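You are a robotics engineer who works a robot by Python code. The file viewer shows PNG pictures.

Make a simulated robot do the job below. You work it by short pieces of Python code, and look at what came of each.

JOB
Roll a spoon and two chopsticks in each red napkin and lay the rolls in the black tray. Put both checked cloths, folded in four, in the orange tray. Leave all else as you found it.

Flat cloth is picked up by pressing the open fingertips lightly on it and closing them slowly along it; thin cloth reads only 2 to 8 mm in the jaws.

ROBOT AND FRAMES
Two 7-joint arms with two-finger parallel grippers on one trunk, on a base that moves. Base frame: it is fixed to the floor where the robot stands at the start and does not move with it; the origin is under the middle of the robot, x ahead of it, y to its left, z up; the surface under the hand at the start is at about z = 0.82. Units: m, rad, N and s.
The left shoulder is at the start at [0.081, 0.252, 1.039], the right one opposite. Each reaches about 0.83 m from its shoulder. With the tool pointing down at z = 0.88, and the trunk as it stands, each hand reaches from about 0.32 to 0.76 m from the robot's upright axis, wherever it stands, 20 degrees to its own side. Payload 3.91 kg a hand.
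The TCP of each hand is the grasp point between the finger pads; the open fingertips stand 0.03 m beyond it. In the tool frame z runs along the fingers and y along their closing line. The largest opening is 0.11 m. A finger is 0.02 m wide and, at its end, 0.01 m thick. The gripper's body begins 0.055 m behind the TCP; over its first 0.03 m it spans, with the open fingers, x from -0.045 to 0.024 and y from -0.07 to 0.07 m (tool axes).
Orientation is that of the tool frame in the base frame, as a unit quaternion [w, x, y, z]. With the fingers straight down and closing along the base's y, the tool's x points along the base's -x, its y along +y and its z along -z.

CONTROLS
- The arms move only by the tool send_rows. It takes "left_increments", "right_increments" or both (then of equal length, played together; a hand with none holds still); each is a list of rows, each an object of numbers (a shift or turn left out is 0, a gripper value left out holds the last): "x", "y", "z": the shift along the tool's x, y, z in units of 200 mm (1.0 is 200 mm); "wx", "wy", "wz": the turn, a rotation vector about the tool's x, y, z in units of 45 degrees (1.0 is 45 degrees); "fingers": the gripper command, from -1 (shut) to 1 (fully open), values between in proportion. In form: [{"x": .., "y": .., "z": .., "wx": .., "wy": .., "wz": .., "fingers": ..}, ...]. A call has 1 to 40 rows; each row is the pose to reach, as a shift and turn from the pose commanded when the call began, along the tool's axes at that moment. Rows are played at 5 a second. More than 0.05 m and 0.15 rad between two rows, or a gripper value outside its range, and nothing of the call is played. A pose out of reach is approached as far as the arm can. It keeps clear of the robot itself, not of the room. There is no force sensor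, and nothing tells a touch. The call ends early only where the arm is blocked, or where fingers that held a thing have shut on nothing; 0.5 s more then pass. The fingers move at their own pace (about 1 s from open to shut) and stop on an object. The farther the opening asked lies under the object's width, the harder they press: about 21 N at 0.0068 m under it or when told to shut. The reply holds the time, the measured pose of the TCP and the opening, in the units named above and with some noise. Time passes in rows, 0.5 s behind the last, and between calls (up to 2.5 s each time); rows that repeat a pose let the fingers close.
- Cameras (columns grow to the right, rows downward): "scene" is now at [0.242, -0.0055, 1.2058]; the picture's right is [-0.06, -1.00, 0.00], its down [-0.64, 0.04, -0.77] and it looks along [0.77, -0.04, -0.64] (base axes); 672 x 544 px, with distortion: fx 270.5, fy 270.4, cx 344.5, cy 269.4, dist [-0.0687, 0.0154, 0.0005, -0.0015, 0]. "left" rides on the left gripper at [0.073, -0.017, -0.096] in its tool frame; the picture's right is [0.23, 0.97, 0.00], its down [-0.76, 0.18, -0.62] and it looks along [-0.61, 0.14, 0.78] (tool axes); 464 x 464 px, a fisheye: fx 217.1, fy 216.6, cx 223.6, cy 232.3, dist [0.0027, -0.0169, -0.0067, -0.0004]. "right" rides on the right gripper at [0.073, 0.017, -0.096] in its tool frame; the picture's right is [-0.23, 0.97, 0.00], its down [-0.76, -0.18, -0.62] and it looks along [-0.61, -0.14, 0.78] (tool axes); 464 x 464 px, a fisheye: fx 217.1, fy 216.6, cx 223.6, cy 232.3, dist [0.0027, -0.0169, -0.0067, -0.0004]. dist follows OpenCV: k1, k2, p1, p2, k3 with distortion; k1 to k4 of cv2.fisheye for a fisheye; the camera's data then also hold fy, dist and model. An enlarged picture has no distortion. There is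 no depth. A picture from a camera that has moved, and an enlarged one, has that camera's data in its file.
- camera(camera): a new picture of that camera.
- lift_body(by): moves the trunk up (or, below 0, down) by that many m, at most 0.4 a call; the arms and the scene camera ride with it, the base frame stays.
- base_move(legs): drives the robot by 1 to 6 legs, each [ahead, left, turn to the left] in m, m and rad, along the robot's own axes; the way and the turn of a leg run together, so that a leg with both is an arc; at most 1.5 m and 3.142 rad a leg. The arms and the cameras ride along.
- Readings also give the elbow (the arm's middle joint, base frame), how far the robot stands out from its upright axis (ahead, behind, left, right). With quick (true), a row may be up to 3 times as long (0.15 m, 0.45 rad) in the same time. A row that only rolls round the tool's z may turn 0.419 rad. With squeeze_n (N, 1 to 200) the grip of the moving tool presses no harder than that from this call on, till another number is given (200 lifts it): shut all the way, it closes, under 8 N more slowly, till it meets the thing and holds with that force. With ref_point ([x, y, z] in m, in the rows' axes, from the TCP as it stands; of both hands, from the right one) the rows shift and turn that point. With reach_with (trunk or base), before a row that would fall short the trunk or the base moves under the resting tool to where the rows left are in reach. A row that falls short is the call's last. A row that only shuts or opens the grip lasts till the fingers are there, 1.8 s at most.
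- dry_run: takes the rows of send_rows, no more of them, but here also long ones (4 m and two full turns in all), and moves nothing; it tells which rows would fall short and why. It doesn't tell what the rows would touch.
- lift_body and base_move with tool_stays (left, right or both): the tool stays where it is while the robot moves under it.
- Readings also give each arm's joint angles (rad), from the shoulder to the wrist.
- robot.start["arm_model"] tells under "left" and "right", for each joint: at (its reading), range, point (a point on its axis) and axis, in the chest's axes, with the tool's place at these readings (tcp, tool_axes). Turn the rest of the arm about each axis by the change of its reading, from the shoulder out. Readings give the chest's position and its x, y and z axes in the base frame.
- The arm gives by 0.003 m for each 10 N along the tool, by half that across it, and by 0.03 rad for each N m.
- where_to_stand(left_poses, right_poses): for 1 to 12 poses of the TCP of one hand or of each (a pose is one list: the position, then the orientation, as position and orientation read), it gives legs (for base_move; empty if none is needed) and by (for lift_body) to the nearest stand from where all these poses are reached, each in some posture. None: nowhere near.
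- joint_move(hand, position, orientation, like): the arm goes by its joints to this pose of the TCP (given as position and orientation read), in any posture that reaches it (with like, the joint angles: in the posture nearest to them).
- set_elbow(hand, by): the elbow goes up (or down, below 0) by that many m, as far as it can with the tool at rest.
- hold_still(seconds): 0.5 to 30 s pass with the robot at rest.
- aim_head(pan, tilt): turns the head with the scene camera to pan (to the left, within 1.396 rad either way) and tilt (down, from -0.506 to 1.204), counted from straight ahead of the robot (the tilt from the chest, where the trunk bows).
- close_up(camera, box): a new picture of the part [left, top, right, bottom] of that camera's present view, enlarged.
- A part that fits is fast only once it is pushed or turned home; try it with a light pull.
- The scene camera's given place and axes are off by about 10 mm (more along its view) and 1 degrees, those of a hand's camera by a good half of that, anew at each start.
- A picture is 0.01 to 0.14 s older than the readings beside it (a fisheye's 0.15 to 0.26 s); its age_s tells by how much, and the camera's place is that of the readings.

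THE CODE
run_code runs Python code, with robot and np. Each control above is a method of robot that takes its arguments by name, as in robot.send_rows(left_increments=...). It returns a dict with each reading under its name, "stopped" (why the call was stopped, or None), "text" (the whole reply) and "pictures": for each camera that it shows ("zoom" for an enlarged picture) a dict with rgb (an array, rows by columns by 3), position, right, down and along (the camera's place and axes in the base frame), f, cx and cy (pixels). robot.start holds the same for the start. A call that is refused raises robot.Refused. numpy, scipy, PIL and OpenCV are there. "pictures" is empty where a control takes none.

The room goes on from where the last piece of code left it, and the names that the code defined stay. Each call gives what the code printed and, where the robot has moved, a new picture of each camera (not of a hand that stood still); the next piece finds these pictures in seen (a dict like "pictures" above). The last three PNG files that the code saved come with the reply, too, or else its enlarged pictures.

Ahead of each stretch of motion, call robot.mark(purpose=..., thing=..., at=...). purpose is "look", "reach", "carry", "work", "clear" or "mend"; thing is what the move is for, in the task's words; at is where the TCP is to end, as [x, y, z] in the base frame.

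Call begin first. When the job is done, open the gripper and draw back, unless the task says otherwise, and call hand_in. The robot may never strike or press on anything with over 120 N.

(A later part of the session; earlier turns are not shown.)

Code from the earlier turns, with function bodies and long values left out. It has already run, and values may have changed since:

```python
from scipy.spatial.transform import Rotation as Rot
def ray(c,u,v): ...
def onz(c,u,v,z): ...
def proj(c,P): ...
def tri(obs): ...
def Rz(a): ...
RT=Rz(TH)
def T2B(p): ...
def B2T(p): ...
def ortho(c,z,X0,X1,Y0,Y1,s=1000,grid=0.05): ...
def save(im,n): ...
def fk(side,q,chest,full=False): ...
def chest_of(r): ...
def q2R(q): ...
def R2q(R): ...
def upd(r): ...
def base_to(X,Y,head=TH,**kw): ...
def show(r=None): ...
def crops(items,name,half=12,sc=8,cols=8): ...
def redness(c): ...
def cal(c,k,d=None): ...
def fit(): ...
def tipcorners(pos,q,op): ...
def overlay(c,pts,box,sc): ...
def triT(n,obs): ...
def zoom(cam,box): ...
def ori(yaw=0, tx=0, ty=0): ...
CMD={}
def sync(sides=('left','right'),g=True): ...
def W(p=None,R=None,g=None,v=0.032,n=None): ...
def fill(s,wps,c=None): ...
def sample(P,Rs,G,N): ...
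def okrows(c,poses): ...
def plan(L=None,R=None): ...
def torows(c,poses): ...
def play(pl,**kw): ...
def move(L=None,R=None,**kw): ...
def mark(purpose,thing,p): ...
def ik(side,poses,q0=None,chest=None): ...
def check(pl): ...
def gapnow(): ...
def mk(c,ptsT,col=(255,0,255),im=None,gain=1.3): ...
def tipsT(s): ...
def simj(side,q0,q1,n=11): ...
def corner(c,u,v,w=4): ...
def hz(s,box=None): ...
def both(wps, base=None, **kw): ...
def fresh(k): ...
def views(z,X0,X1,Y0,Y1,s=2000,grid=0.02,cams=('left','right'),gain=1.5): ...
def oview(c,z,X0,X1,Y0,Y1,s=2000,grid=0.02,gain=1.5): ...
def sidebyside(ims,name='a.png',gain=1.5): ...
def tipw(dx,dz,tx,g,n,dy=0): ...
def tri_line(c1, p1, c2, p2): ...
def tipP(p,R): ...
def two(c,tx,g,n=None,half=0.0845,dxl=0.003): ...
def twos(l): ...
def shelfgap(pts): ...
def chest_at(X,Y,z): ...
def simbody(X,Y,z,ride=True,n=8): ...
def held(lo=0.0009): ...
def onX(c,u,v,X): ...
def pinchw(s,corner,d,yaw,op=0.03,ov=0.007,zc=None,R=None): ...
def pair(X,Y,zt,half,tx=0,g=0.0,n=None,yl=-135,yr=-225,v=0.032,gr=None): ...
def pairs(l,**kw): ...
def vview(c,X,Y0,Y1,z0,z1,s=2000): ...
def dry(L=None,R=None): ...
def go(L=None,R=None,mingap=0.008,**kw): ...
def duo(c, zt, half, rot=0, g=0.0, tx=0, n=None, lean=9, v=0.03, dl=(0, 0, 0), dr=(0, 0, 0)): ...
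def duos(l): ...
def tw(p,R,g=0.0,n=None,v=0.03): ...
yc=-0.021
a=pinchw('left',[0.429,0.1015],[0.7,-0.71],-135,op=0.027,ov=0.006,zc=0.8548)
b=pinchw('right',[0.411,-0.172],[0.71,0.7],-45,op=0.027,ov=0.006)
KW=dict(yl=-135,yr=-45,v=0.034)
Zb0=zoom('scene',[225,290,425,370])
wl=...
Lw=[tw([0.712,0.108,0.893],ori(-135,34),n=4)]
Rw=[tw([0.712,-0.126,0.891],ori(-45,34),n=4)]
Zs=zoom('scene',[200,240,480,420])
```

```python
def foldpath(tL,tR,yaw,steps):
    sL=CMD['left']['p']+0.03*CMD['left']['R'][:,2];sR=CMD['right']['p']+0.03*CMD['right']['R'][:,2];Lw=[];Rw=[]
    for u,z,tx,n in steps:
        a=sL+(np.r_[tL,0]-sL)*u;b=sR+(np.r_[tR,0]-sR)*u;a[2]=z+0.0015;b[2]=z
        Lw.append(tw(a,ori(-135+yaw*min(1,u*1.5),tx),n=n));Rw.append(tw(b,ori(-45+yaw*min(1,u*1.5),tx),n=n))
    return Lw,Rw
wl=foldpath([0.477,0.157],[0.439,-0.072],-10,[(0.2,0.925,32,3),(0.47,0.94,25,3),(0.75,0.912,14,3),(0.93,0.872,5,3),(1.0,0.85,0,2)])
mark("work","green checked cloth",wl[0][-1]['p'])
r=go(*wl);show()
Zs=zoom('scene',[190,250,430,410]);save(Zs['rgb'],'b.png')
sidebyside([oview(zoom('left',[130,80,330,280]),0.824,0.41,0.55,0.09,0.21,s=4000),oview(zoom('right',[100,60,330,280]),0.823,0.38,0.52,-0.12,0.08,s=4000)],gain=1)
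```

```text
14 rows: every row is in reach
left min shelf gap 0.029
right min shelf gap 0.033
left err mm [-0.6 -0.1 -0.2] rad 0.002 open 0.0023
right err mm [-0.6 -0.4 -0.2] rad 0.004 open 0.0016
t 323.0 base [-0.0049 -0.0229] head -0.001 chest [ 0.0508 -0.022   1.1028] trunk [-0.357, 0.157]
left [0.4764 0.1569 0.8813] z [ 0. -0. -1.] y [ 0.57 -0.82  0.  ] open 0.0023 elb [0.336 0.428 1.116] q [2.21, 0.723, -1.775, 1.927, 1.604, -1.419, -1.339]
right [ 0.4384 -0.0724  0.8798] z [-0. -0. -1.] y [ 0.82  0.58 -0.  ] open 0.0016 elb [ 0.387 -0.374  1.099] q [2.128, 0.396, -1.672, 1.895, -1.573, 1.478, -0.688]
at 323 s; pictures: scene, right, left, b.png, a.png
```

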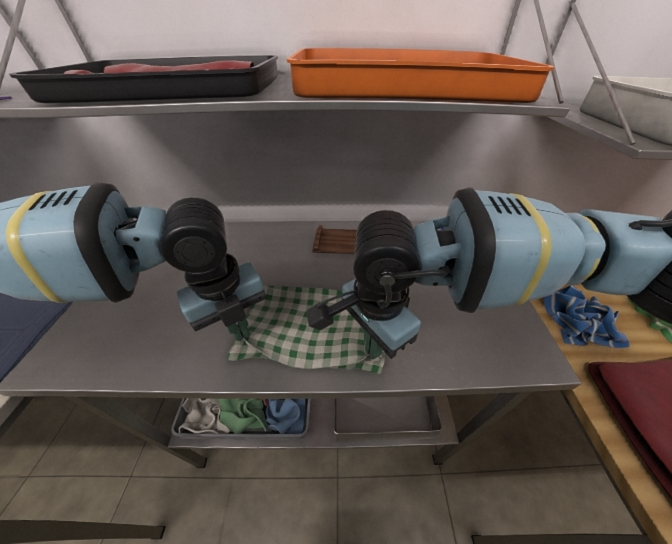

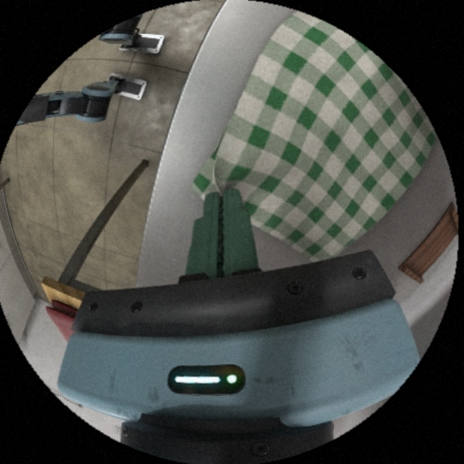

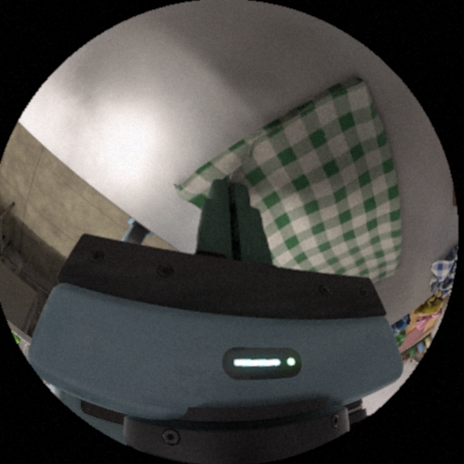

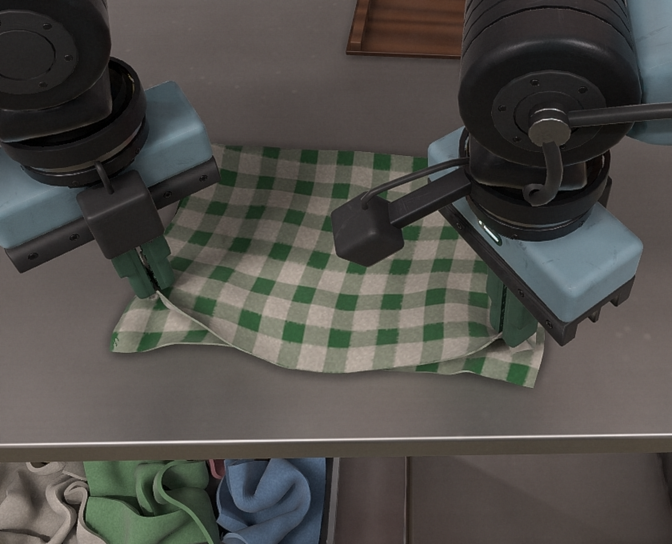

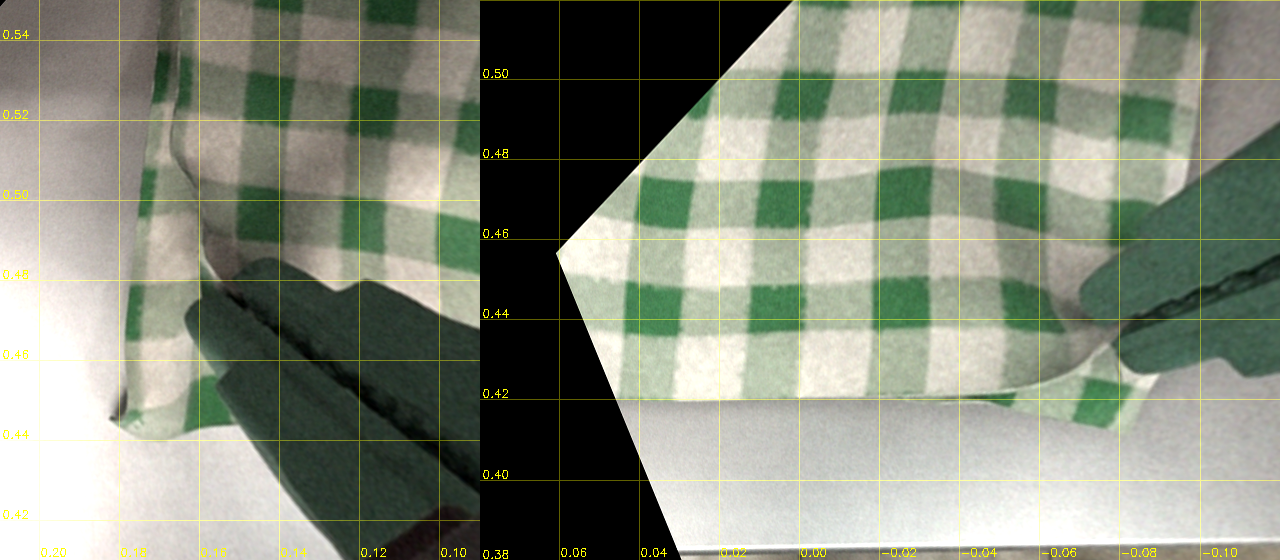

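```python
ec=np.array([0.98,-0.2]);fL=np.array([0.486,0.157]);fR=np.array([0.448,-0.074])
def arc(steps,yaw=-10):
    return [tw(np.r_[fL+ec*d,0.824+h],ori(-135+yaw,tx),n=n) for d,h,tx,n in steps],[tw(np.r_[fR+ec*d,0.8225+h],ori(-45+yaw,tx),n=n) for d,h,tx,n in steps]
wl=arc([(0.04,0.075,8,2),(0.11,0.112,22,3),(0.175,0.108,30,3),(0.115,0.108,24,3),(0.055,0.068,10,3),(0.02,0.028,0,3)])
mark("work","green checked cloth",wl[0][-1]['p'])
r=go(*wl);show()
Zs=zoom('scene',[190,250,430,410]);save(oview(Zs,0.824,0.38,0.64,-0.14,0.21,s=2800,grid=0.01,gain=1.35),'b.png')
```

```text
17 rows: every row is in reach
left min shelf gap 0.029
right min shelf gap 0.065
left err mm [-0.5 -0.2  0.3] rad 0.005 open 0.0023
right err mm [-0.8  0.1 -0.3] rad 0.006 open 0.0016
t 326.9 base [-0.0049 -0.0229] head -0.001 chest [ 0.0511 -0.0221  1.1025] trunk [-0.357, 0.157]
left [0.5051 0.1528 0.8823] z [ 0. -0. -1.] y [ 0.58 -0.82  0.  ] open 0.0023 elb [0.346 0.414 1.118] q [2.215, 0.668, -1.782, 1.805, 1.627, -1.412, -1.405]
right [ 0.4668 -0.0779  0.8802] z [-0.   -0.01 -1.  ] y [ 0.82  0.57 -0.  ] open 0.0016 elb [ 0.387 -0.374  1.096] q [2.121, 0.394, -1.662, 1.801, -1.573, 1.491, -0.773]
at 327 s; pictures: scene, right, left, b.png
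```

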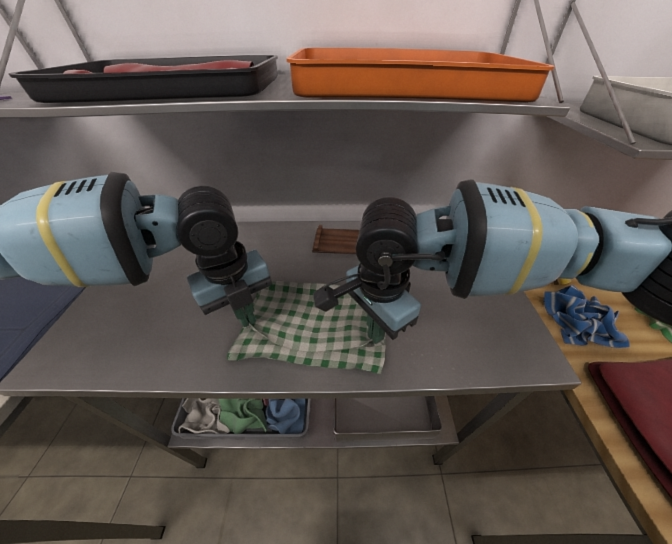

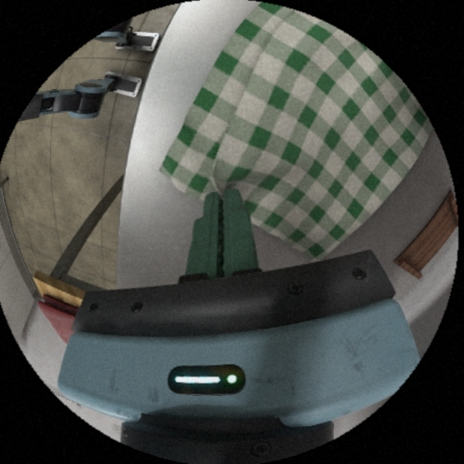

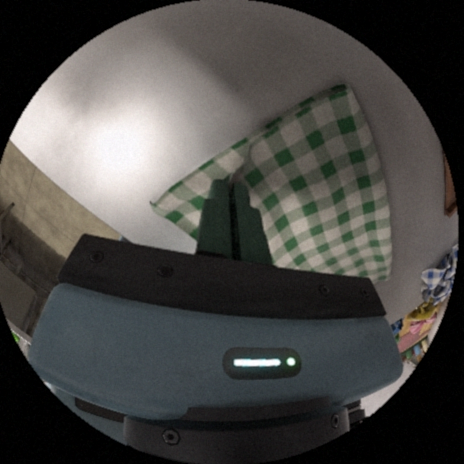

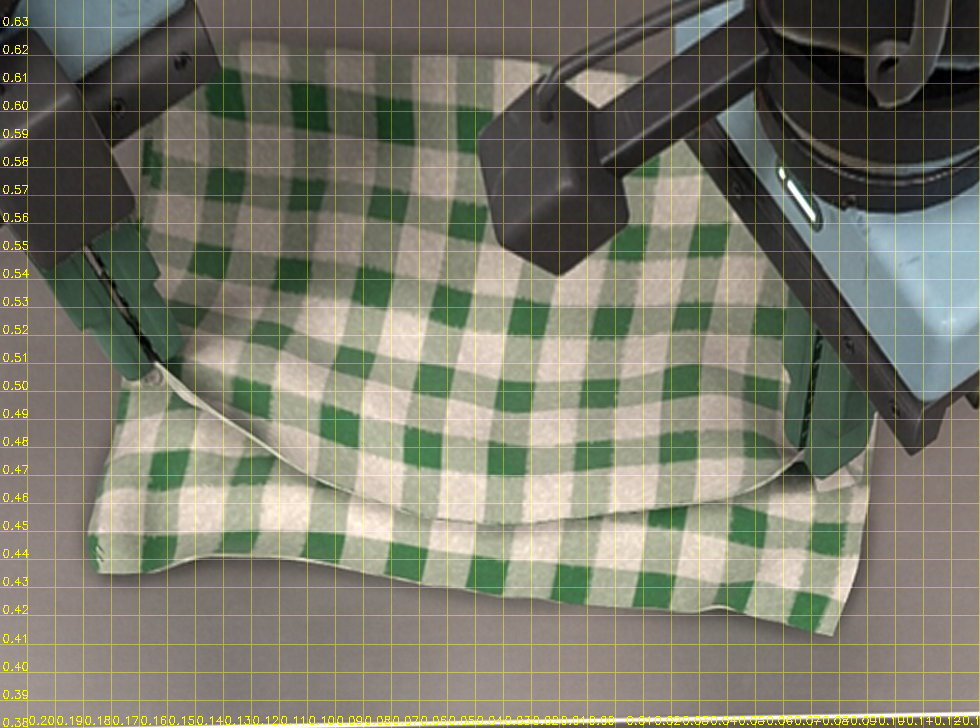

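```python
Lw=[tw([0.491,0.158,0.837],ori(-145),n=2),tw([0.478,0.161,0.828],ori(-145),n=3)];Rw=[tw([0.455,-0.075,0.8355],ori(-55),n=2),tw([0.445,-0.072,0.8265],ori(-55),n=3)]
mark("work","green checked cloth",Lw[-1]['p'])
r=move(Lw,Rw);show()
Zs=zoom('scene',[190,250,430,410]);save(oview(Zs,0.824,0.38,0.64,-0.14,0.21,s=2800,grid=0.01,gain=1.35),'b.png')
```

```text
left err mm [-0.7 -0.3  0.4] rad 0.007 open 0.0023
right err mm [-0.5  0.3  0.2] rad 0.005 open 0.0016
t 328.4 base [-0.0049 -0.0231] head -0.001 chest [ 0.0509 -0.0221  1.1029] trunk [-0.357, 0.157]
left [0.4773 0.1607 0.8584] z [ 0. -0. -1.] y [ 0.58 -0.82  0.  ] open 0.0023 elb [0.336 0.429 1.107] q [2.178, 0.726, -1.805, 1.918, 1.562, -1.377, -1.34]
right [ 0.4445 -0.0717  0.8567] z [-0. -0. -1.] y [ 0.82  0.57 -0.  ] open 0.0016 elb [ 0.388 -0.371  1.087] q [2.091, 0.386, -1.702, 1.864, -1.616, 1.45, -0.696]
at 328 s; pictures: scene, right, left, b.png
```

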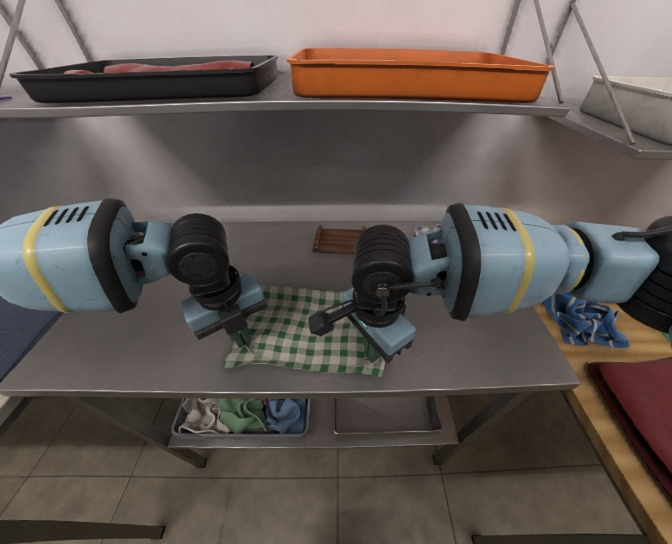

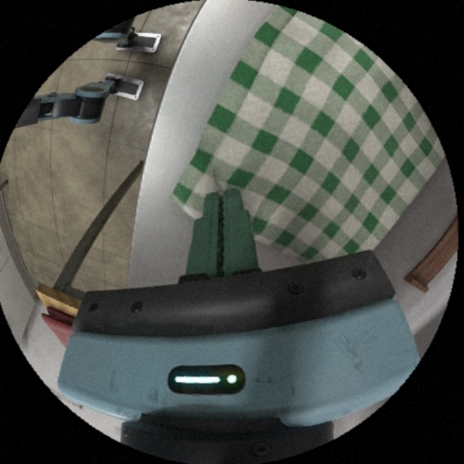

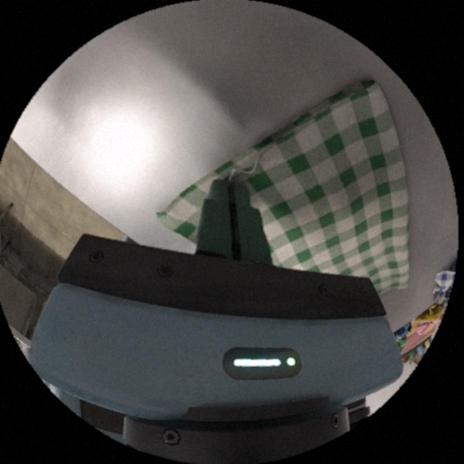

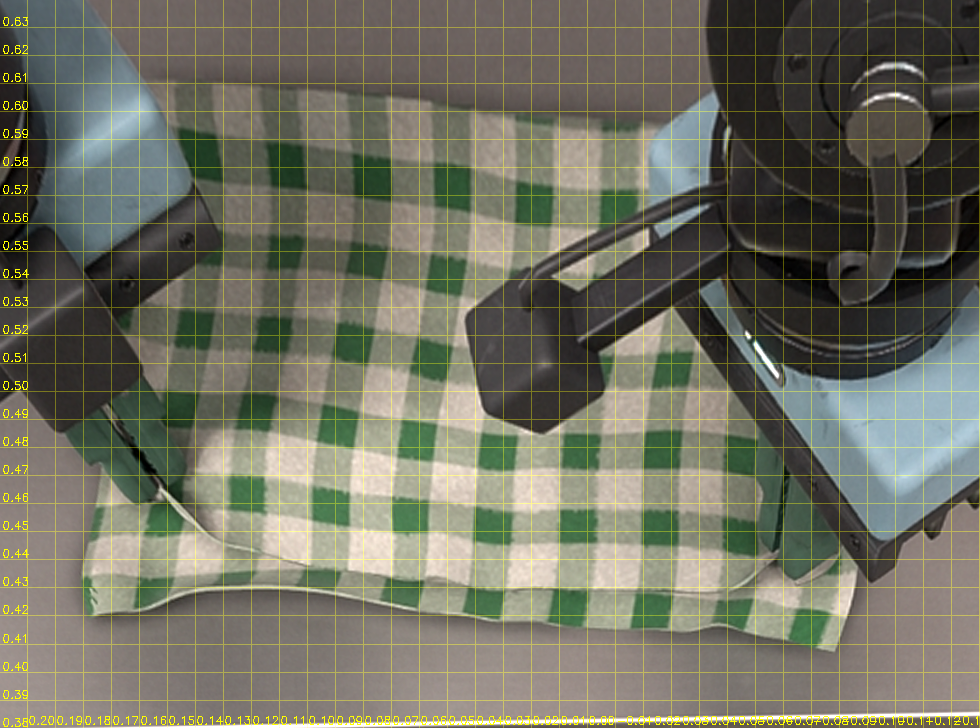

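```python
dL=np.array([-0.75,0.66,0]);dR=np.array([-0.82,-0.57,0]);pL=CMD['left']['p'].copy();pR=CMD['right']['p'].copy()
mark("clear","green checked cloth",pL+[0,0,0.04])
r=move([W(pL+dL*0.016-[0,0,0.002],None,0.03,n=4),W(pL+dL*0.016+[0,0,0.045],n=3)],[W(pR+dR*0.011-[0,0,0.002],None,0.028,n=4),W(pR+dR*0.011+[0,0,0.045],n=3)]);show()
Zs=zoom('scene',[190,250,430,410]);save(oview(Zs,0.824,0.38,0.64,-0.14,0.21,s=2800,grid=0.01,gain=1.35),'b.png')
sidebyside([oview(zoom('left',[130,40,420,280]),0.824,0.40,0.64,0.05,0.21,s=2800,grid=0.01),oview(zoom('right',[130,40,420,280]),0.823,0.38,0.62,-0.16,0.0,s=2800,grid=0.01)],gain=1)
```

```text
left err mm [-1.1  0.1  0. ] rad 0.005 open 0.0301
right err mm [-0.5 -0.1 -0.3] rad 0.007 open 0.0283
t 330.3 base [-0.0049 -0.0231] head -0.001 chest [ 0.0508 -0.0222  1.1029] trunk [-0.357, 0.157]
left [0.4649 0.1717 0.903 ] z [ 0. -0. -1.] y [ 0.58 -0.82  0.  ] open 0.0301 elb [0.322 0.444 1.124] q [2.243, 0.784, -1.747, 1.984, 1.632, -1.457, -1.34]
right [ 0.4355 -0.0784  0.9012] z [ 0. -0. -1.] y [ 0.82  0.58 -0.  ] open 0.0283 elb [ 0.384 -0.381  1.109] q [2.155, 0.417, -1.641, 1.922, -1.539, 1.515, -0.684]
at 330 s; pictures: scene, right, left, b.png, a.png
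```

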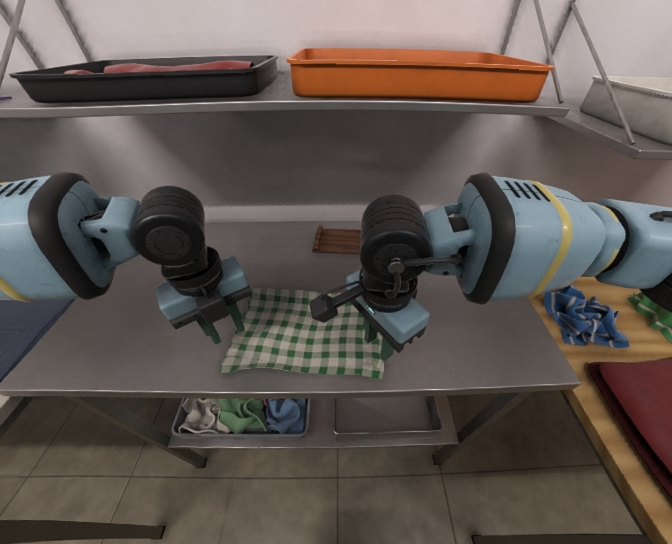

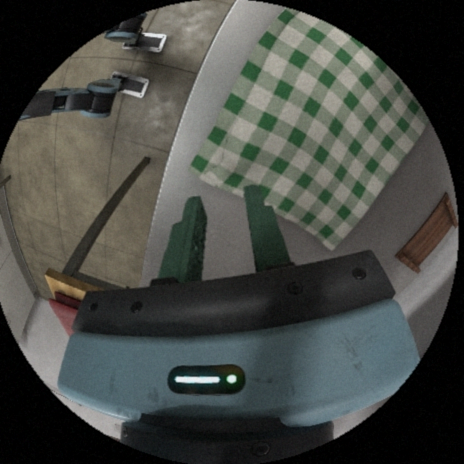

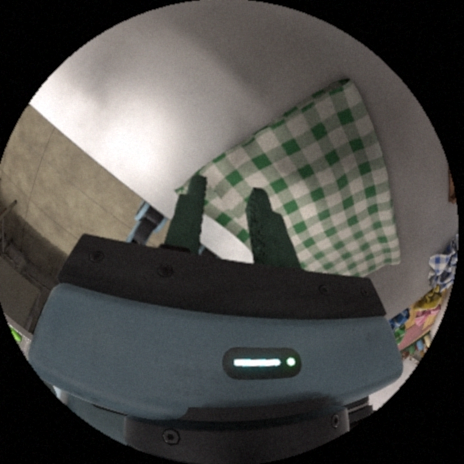

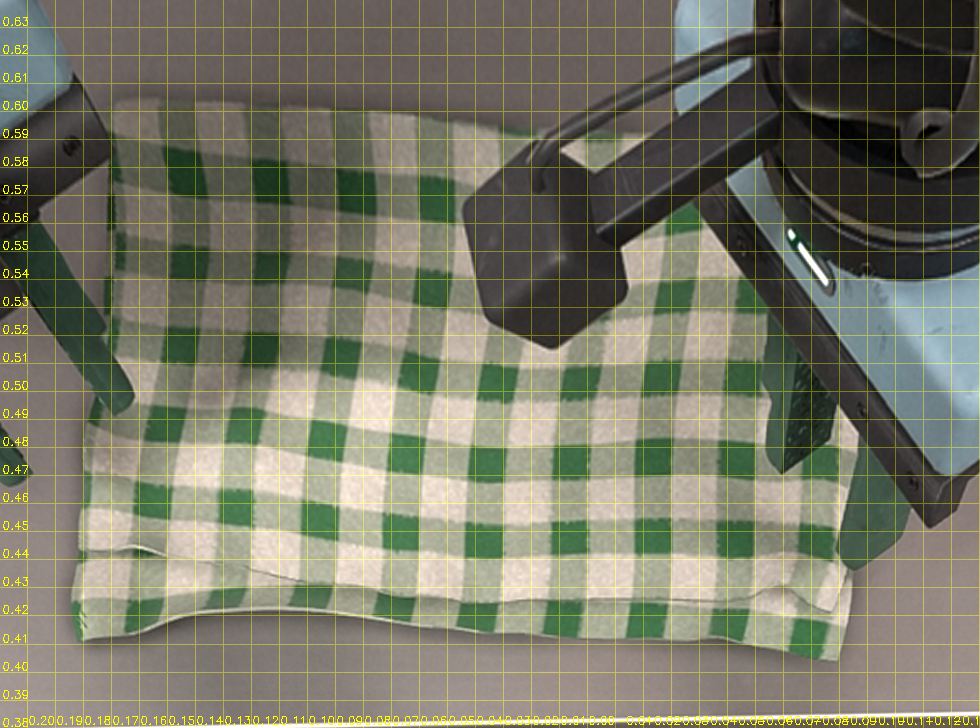

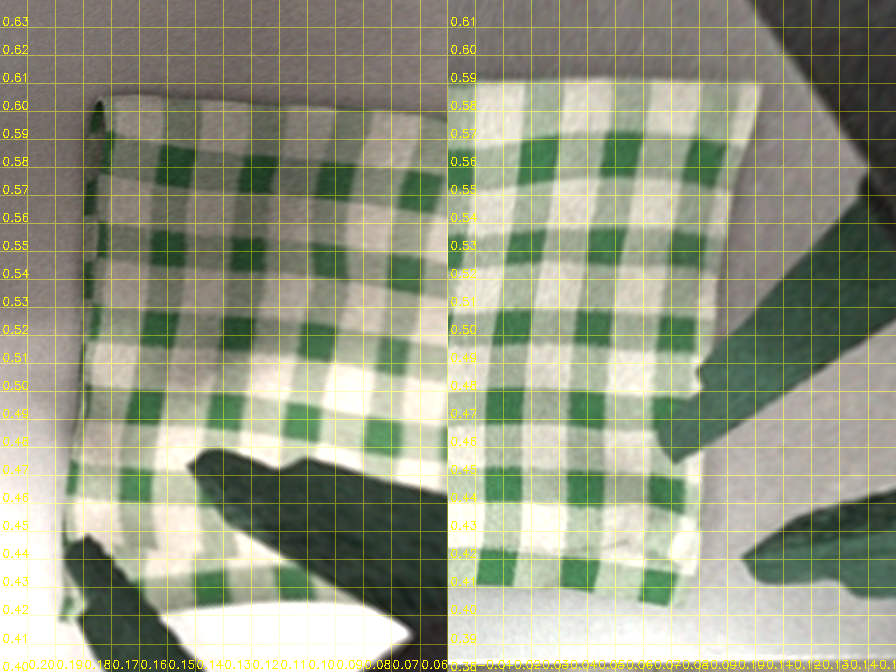

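```python
Rn=ori(-184);Rf=Rz(np.radians(-5))@ori(-180,-4)
a=tw([0.583,0.041,0.846],Rf,0.04);b=tw([0.413,0.058,0.840],Rn,0.036)
mark("reach","green checked cloth",b['p'])
r=go([W([0.57,0.13,0.895],ori(-172,-3),0.036),a],[W([0.41,-0.03,0.90],ori(-135),0.034),b]);show();gapnow()
Zr=zoom('right',[140,120,320,270]);Zl=zoom('left',[50,100,400,270])
sidebyside([oview(Zr,0.8235,0.39,0.47,0.0,0.11,s=7000,grid=0.01,gain=1),oview(fresh('left'),0.825,0.54,0.63,-0.12,0.2,s=2500,gain=1)],gain=1.6)
save(oview(fresh('right'),0.823,0.38,0.50,-0.11,0.22,s=3000,grid=0.01),'b.png')
```

```text
21 rows: every row is in reach
left min shelf gap 0.033
right min shelf gap 0.124
left err mm [-0.7 -0.2  0.2] rad 0.001 open 0.0391
right err mm [-0.7 -0.1 -0.2] rad 0.004 open 0.0344
t 334.9 base [-0.005 -0.023] head -0.001 chest [ 0.0505 -0.0221  1.1041] trunk [-0.357, 0.157]
left [0.5844 0.0407 0.8761] z [-0.07  0.01 -1.  ] y [-0.09 -1.    0.  ] open 0.0391 elb [0.399 0.273 1.099] q [2.126, 0.218, -1.714, 1.19, 1.702, -1.499, -2.271]
right [0.4123 0.0579 0.8698] z [-0. -0. -1.] y [-0.07 -1.    0.  ] open 0.0344 elb [ 0.401 -0.247  1.099] q [2.124, 0.01, -1.698, 1.644, -1.55, 1.443, 1.7]
shelf gaps [np.float64(0.045), np.float64(0.146)]
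at 335 s; pictures: scene, right, left, a.png, b.png
```

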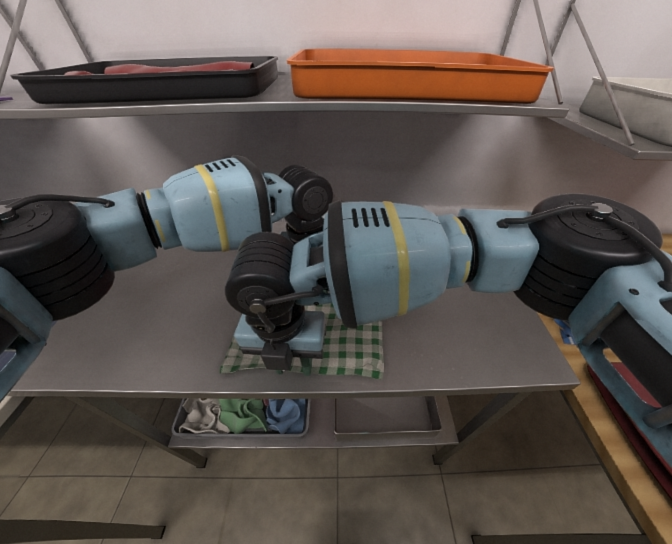

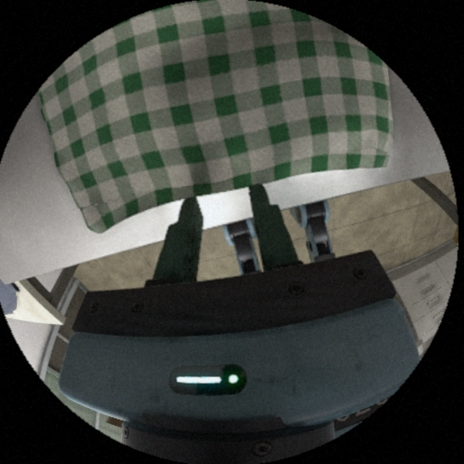

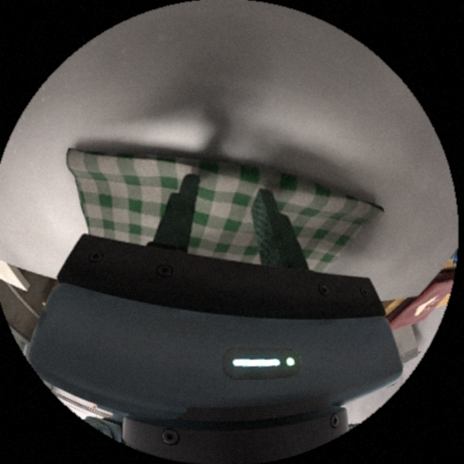

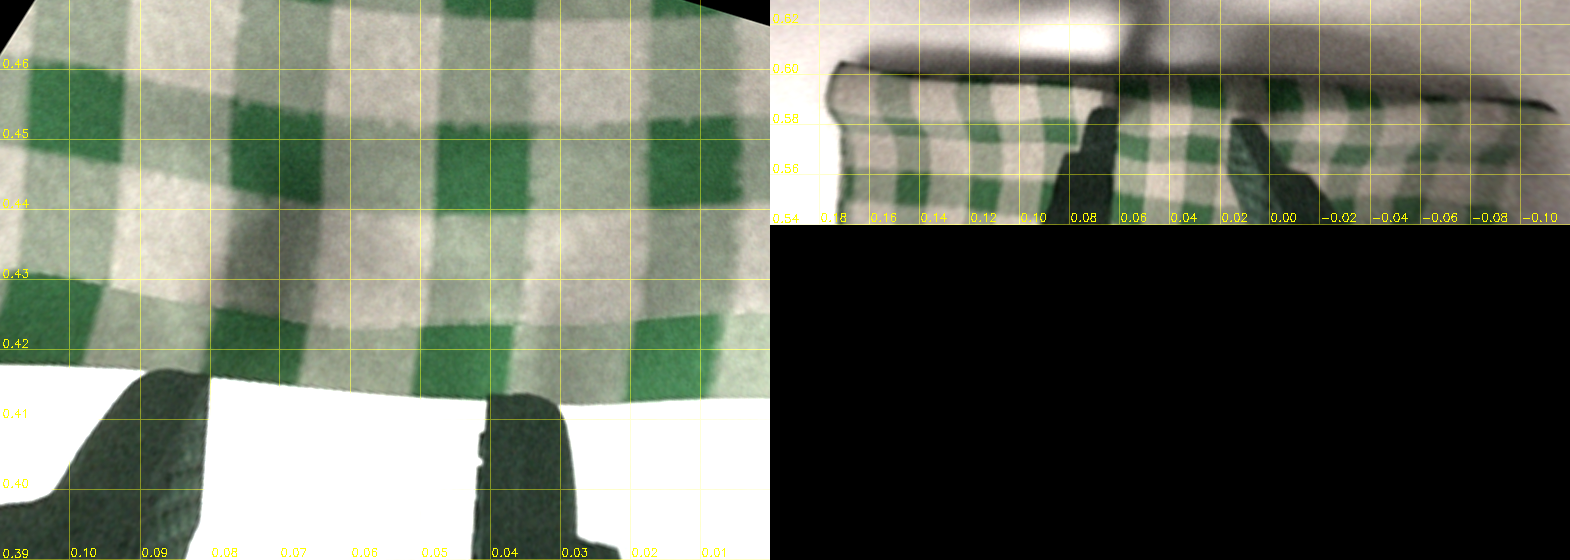

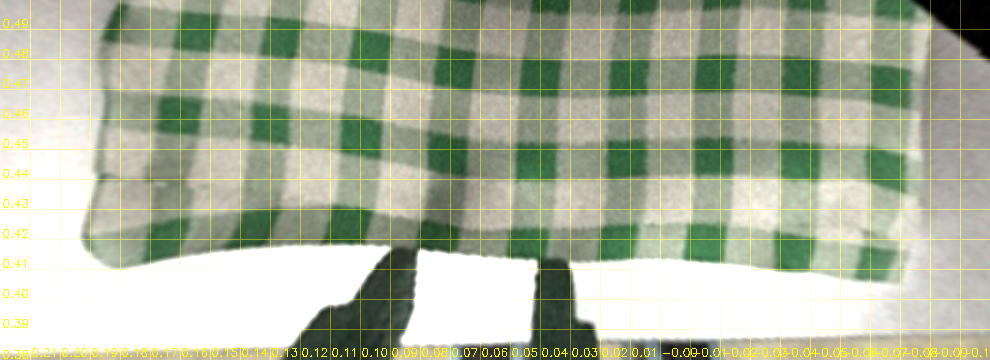

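```python
N0=np.array([0.413,0.054,0.8225]);F0=np.array([0.587,0.038,0.826])
def pp(dz,g,n): return tw(F0+[0,0,dz],Rf,g*1.1,n=n),tw(N0+[0,0,dz],Rn,g,n=n)
z=[pp(0.006,0.035,2),pp(-0.002,0.035,2),pp(-0.0018,0,7),pp(-0.0018,0,1)]
mark("reach","green checked cloth",z[-1][1]['p'])
r=move([a for a,b in z],[b for a,b in z]);held()
sidebyside([hz('left',[130,80,330,280])['rgb'],hz('right',[130,80,330,280])['rgb']],'b.png')
def rig(d,rot=0,tx=0,g=0.0,n=None,spread=0.0,v=0.03):
    # rigid move of both pinches about their midpoint
    A=Rot.from_rotvec([0,-np.radians(tx),0]).as_matrix()@Rz(np.radians(rot));m=(N0+F0)/2;h=(F0-N0)/2;h=h*(1+spread/2/np.linalg.norm(h))
    c=m+np.array(d);return tw(c+A@h,A@Rf,g,n=n,v=v),tw(c-A@h,A@Rn,g,n=n,v=v)
def rigs(l):
    z=[rig(*a) for a in l];return [a for a,b in z],[b for a,b in z]
if held(0.0008):
    wl=rigs([([-0.012,0,0.04],0,0,0,4,0.002)]);mark("work","green checked cloth",wl[1][-1]['p'])
    r=go(*wl);show()
    sidebyside([hz('left',[90,80,370,280])['rgb'],hz('right',[90,60,370,280])['rgb'],zoom('scene',[200,290,400,400])['rgb']])
```

```text
left err mm [ 0.  -0.1  3.6] rad 0.008 open 0.0054
right err mm [-0.9 -0.1  2.2] rad 0.007 open 0.0022
openings [0.0054, 0.0022]
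openings [0.0054, 0.0022]
4 rows: every row is in reach
left min shelf gap 0.027
right min shelf gap 0.145
left err mm [-0.7  0.5  0.5] rad 0.004 open 0.0031
right err mm [-0.3 -1.  -0.3] rad 0.006 open 0.0022
t 344.9 base [-0.005 -0.023] head -0.001 chest [ 0.0507 -0.0219  1.1029] trunk [-0.357, 0.157]
left [0.5774 0.0382 0.8964] z [-0.07  0.01 -1.  ] y [-0.08 -1.    0.  ] open 0.0031 elb [0.398 0.278 1.111] q [2.166, 0.23, -1.705, 1.232, 1.728, -1.522, -2.236]
right [0.3997 0.0531 0.8922] z [ 0.01  0.   -1.  ] y [-0.07 -1.   -0.  ] open 0.0022 elb [ 0.401 -0.254  1.11 ] q [2.161, 0.031, -1.662, 1.712, -1.527, 1.473, 1.749]
at 345 s; pictures: scene, right, left, b.png, a.png
```

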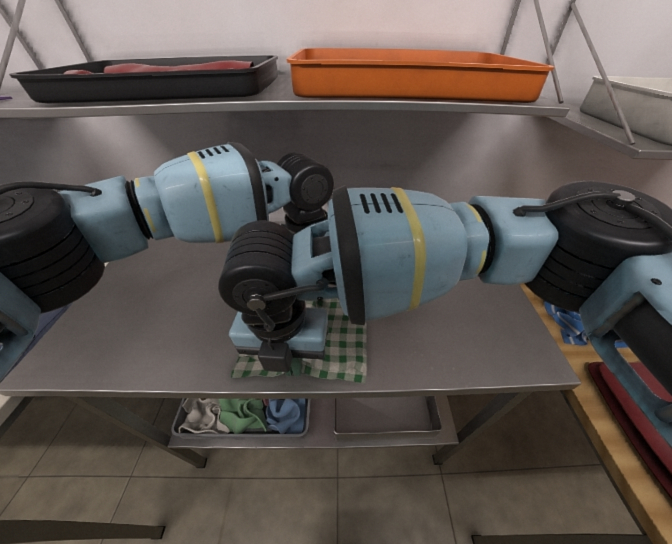

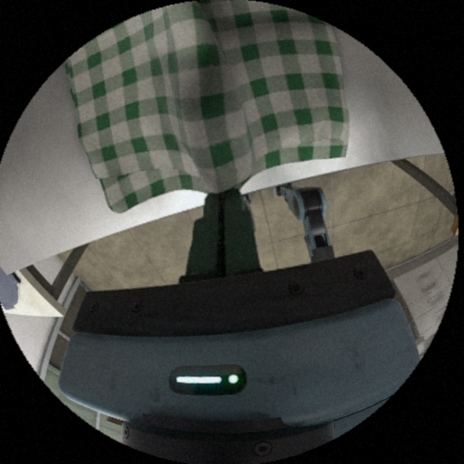

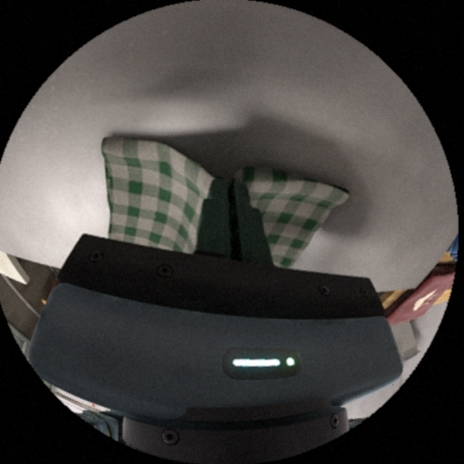

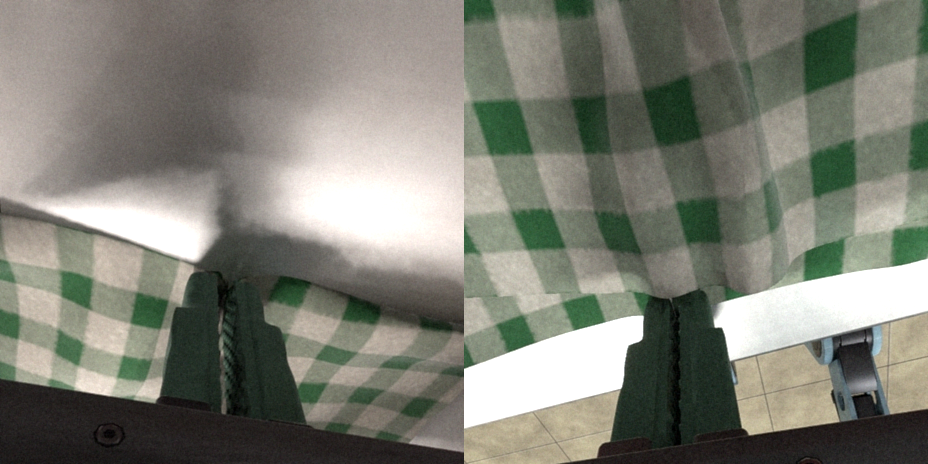

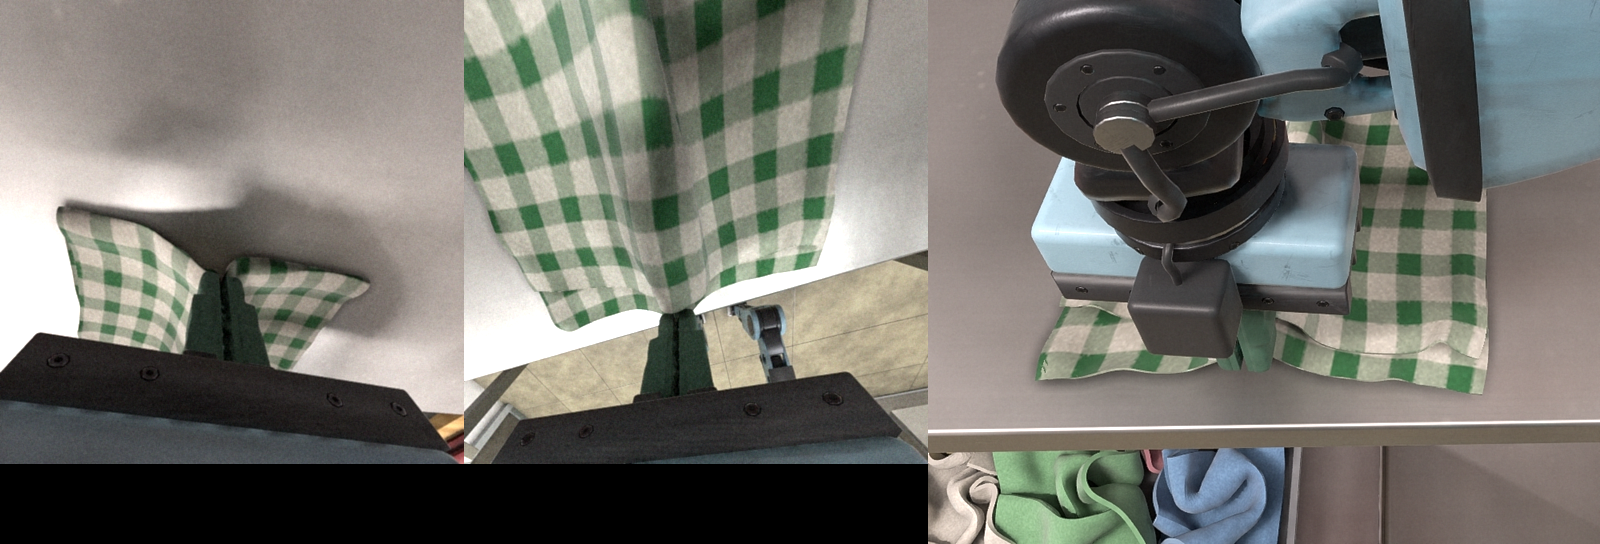

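```python
show()
print(CMD)
print(N0,F0)
```

```text
t 344.9 base [-0.005 -0.023] head -0.001 chest [ 0.0507 -0.0219  1.1029] trunk [-0.357, 0.157]
left [0.5774 0.0382 0.8964] z [-0.07  0.01 -1.  ] y [-0.08 -1.    0.  ] open 0.0031 elb [0.398 0.278 1.111] q [2.166, 0.23, -1.705, 1.232, 1.728, -1.522, -2.236]
right [0.3997 0.0531 0.8922] z [ 0.01  0.   -1.  ] y [-0.07 -1.   -0.  ] open 0.0022 elb [ 0.401 -0.254  1.11 ] q [2.161, 0.031, -1.662, 1.712, -1.527, 1.473, 1.749]
{'left': {'p': array([0.5781, 0.0377, 0.8959]), 'R': array([[ 0.9938, -0.0872, -0.0695],
       [-0.0869, -0.9962,  0.0061],
       [-0.0698,  0.    , -0.9976]]), 'g': np.float64(0.0)}, 'right': {'p': array([0.4   , 0.0541, 0.8925]), 'R': array([[ 0.9976, -0.0698, -0.    ],
       [-0.0698, -0.9976, -0.    ],
       [ 0.    , -0.    , -1.    ]]), 'g': np.float64(0.0)}}
[0.413  0.054  0.8225] [0.587 0.038 0.826]
at 345 s; pictures: none, as the robot has not moved
```

```python
S=fresh('scene');Lc=fresh('left');Rc=fresh('right')
save(S['rgb'],'s.png');sidebyside([Lc['rgb'],Rc['rgb']],'h.png',1.3)
```

```text
at 345 s; pictures: s.png, h.png
```

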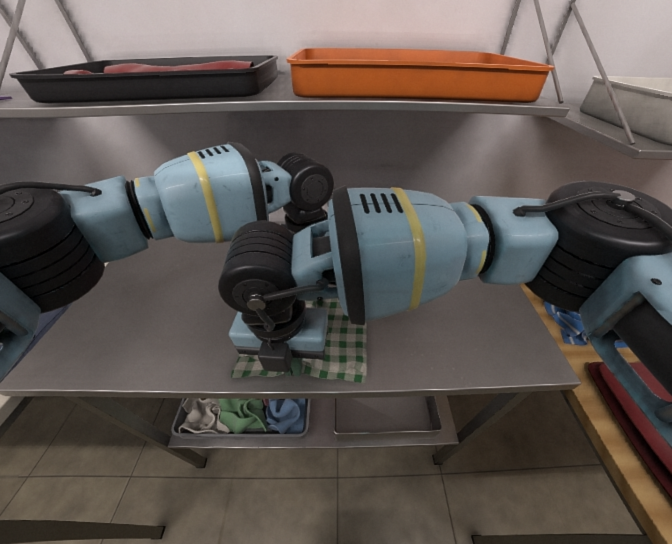

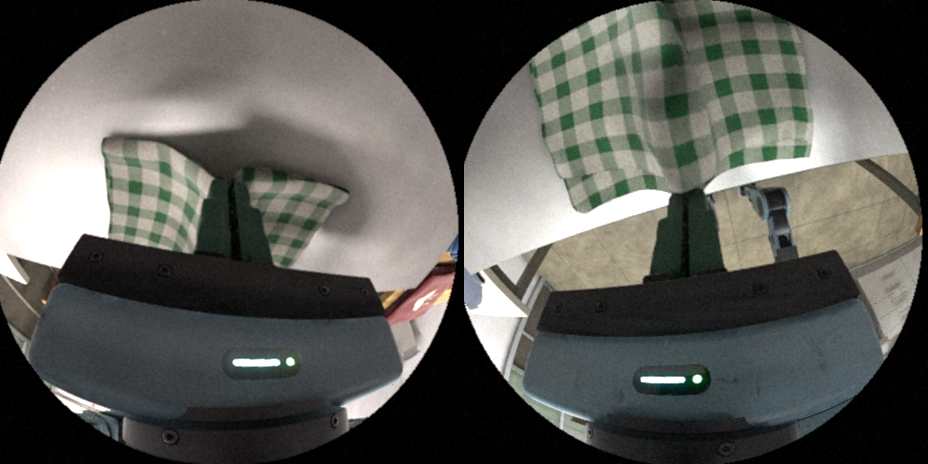

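```python
m=(N0+F0)/2
Lw,Rw=rigs([((-0.04,0,0.10),4,0,0.0,None,0.002),((-0.05,0,0.165),25,0,0.0,None,0.002),((-0.035,-0.02,0.20),60,0,0.0,None,0.002),((-0.01,-0.06,0.22),95,0,0.0,None,0.002)])
print(Lw[-1]['p'],Rw[-1]['p'])
mark('work','green checked cloth',Rw[-1]['p'])
go(Lw,Rw);show();held()
```

```text
[0.4904 0.0765 1.0759] [ 0.4896 -0.1024  1.0725]
19 rows: every row is in reach
left min shelf gap 0.006
Traceback (most recent call last):
  File "code96", line 6, in <module>
    go(Lw,Rw);show();held()
    ~~^^^^^^^
  File "code68", line 10, in go
    if min(gp)<mingap: raise RuntimeError('too near a shelf')
                       ^^^^^^^^^^^^^^^^^^^^^^^^^^^^^^^^^^^^^^
RuntimeError: too near a shelf
at 345 s; pictures: scene
```

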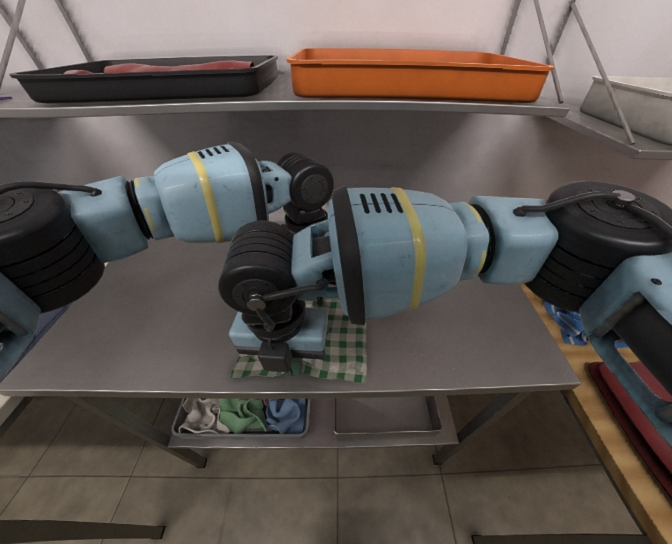

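```python
for path in ([((-0.04,0,0.10),4),((-0.05,0,0.165),25),((-0.035,-0.02,0.20),60),((-0.01,-0.06,0.22),95)],
             [((-0.04,0,0.07),3),((-0.055,0,0.11),8),((-0.06,0,0.165),30),((-0.04,-0.02,0.20),62),((-0.015,-0.06,0.22),95)]):
    Lw,Rw=rigs([(d,r,0,0.0,None,0.002) for d,r in path])
    pl=dry(Lw,Rw)
    print([round(shelfgap(x[2]),3) for x in ik('left',pl['left'])])
    print([x[2][5].round(2).tolist() for x in ik('right',pl['right'])][::2])
print(B2T(S['position']))
```

```text
19 rows: every row is in reach
[np.float64(0.016), np.float64(0.007), np.float64(0.006), np.float64(0.009), np.float64(0.013), np.float64(0.02), np.float64(0.024), np.float64(0.028), np.float64(0.031), np.float64(0.034), np.float64(0.038), np.float64(0.042), np.float64(0.046), np.float64(0.052), np.float64(0.059), np.float64(0.066), np.float64(0.073), np.float64(0.078), np.float64(0.082)]
[[0.39, 0.05, 1.1], [0.37, 0.05, 1.14], [0.37, 0.03, 1.18], [0.37, 0.02, 1.21], [0.37, -0.0, 1.22], [0.39, -0.03, 1.23], [0.41, -0.05, 1.24], [0.44, -0.07, 1.25], [0.47, -0.09, 1.26], [0.49, -0.1, 1.26]]
19 rows: every row is in reach
[np.float64(0.022), np.float64(0.019), np.float64(0.017), np.float64(0.019), np.float64(0.024), np.float64(0.028), np.float64(0.033), np.float64(0.037), np.float64(0.04), np.float64(0.043), np.float64(0.046), np.float64(0.05), np.float64(0.054), np.float64(0.059), np.float64(0.065), np.float64(0.072), np.float64(0.078), np.float64(0.083), np.float64(0.087)]
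[[0.39, 0.05, 1.1], [0.36, 0.05, 1.13], [0.36, 0.04, 1.17], [0.36, 0.02, 1.2], [0.36, -0.0, 1.22], [0.39, -0.03, 1.23], [0.41, -0.05, 1.24], [0.44, -0.07, 1.25], [0.47, -0.09, 1.26], [0.48, -0.1, 1.26]]
[ 0.2121 -0.0252  1.2568]
at 345 s; pictures: scene
```

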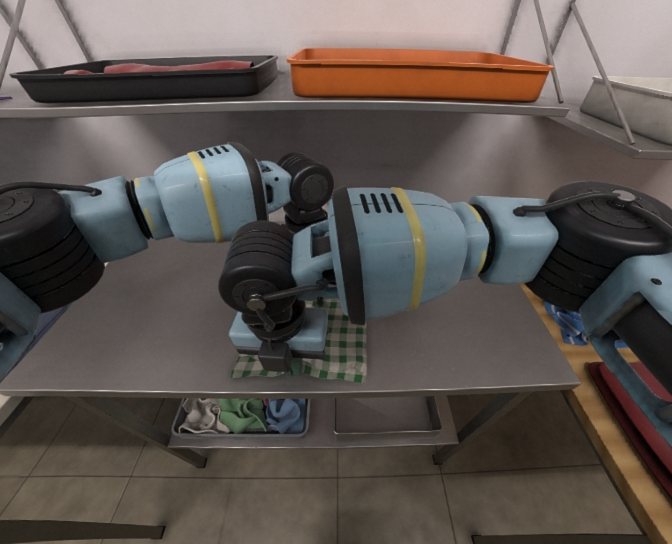

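```python
mark('work','green checked cloth',Rw[-1]['p'])
go(Lw,Rw);show();held()
S=fresh('scene');save(S['rgb'],'s.png')
```

```text
19 rows: every row is in reach
left min shelf gap 0.017
right min shelf gap 0.087
left err mm [-1.6 -2.   0.1] rad 0.009 open 0.0027
right err mm [-0.2  0.8  0.3] rad 0.006 open 0.0022
t 349.1 base [-0.005 -0.023] head -0.001 chest [ 0.0507 -0.0219  1.103 ] trunk [-0.357, 0.157]
left [0.4838 0.0745 1.076 ] z [ 0.   -0.08 -1.  ] y [1. 0. 0.] open 0.0027 elb [0.343 0.361 1.23 ] q [2.573, 0.494, -1.677, 1.684, 2.023, -1.573, -0.387]
right [ 0.4844 -0.1015  1.0728] z [-0. -0. -1.] y [ 1.    0.02 -0.  ] open 0.0022 elb [ 0.368 -0.379  1.196] q [2.424, 0.41, -1.489, 1.635, -1.253, 1.759, -0.326]
openings [0.0027, 0.0022]
at 349 s; pictures: scene, right, left, s.png
```

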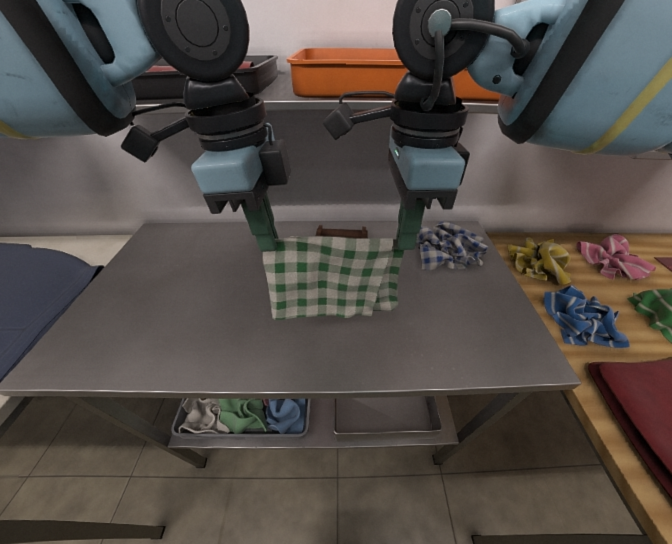

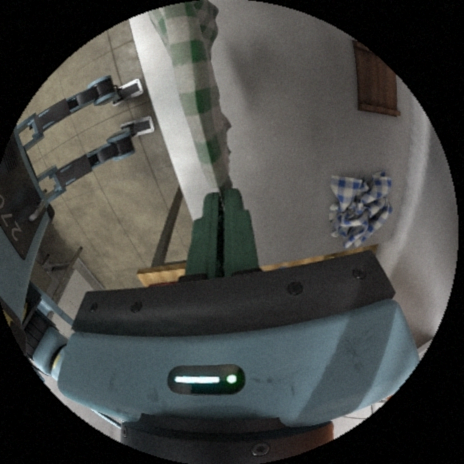

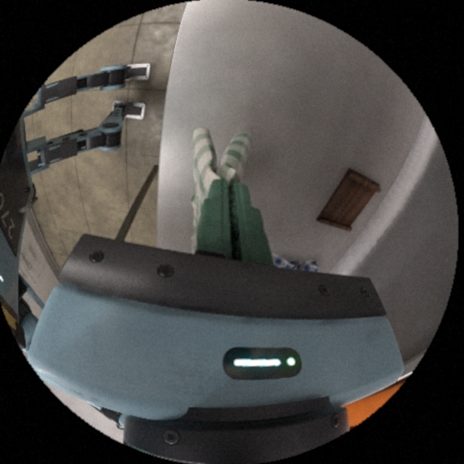

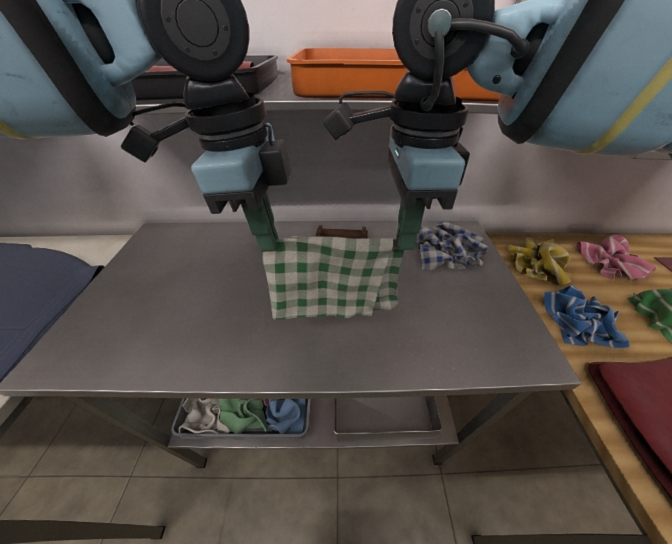

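```python
z=zoom('scene',[240,200,440,340]);save(z['rgb'],'z.png')
def onX(c,u,v,X):
    o,w=ray(c,u,v);o=B2T(o);w=RT.T@w;return o+w*(X-o[0])/w[0]
for u,v in[(273,318),(372,316),(398,308),(263,252),(403,250),(335,238)]: print((u,v),onX(S,u,v,0.484).round(3))
z2=zoom('scene',[400,205,500,285]);save(np.clip(z2['rgb']*1.4,0,255).astype(np.uint8),'b.png')
simbody(-0.005,-0.023,1.256)
```

```text
(273, 318) [0.484 0.094 0.881]
(372, 316) [ 0.484 -0.073  0.888]
(398, 308) [ 0.484 -0.113  0.91 ]
(263, 252) [0.484 0.081 1.027]
(403, 250) [ 0.484 -0.103  1.032]
(335, 238) [ 0.484 -0.014  1.05 ]
left gaps [0.087 0.093 0.103 0.111 0.12  0.131 0.144 0.158] q [ 2.22  0.39 -1.81  1.41  2.06 -1.55 -0.6 ] err 0.000 elbow [0.29 0.33 1.4 ]
right gaps [0.087 0.093 0.102 0.11  0.119 0.13  0.142 0.157] q [ 2.1   0.32 -1.63  1.36 -1.24  1.7  -0.54] err 0.000 elbow [ 0.31 -0.35  1.37]
at 350 s; pictures: z.png, b.png
```

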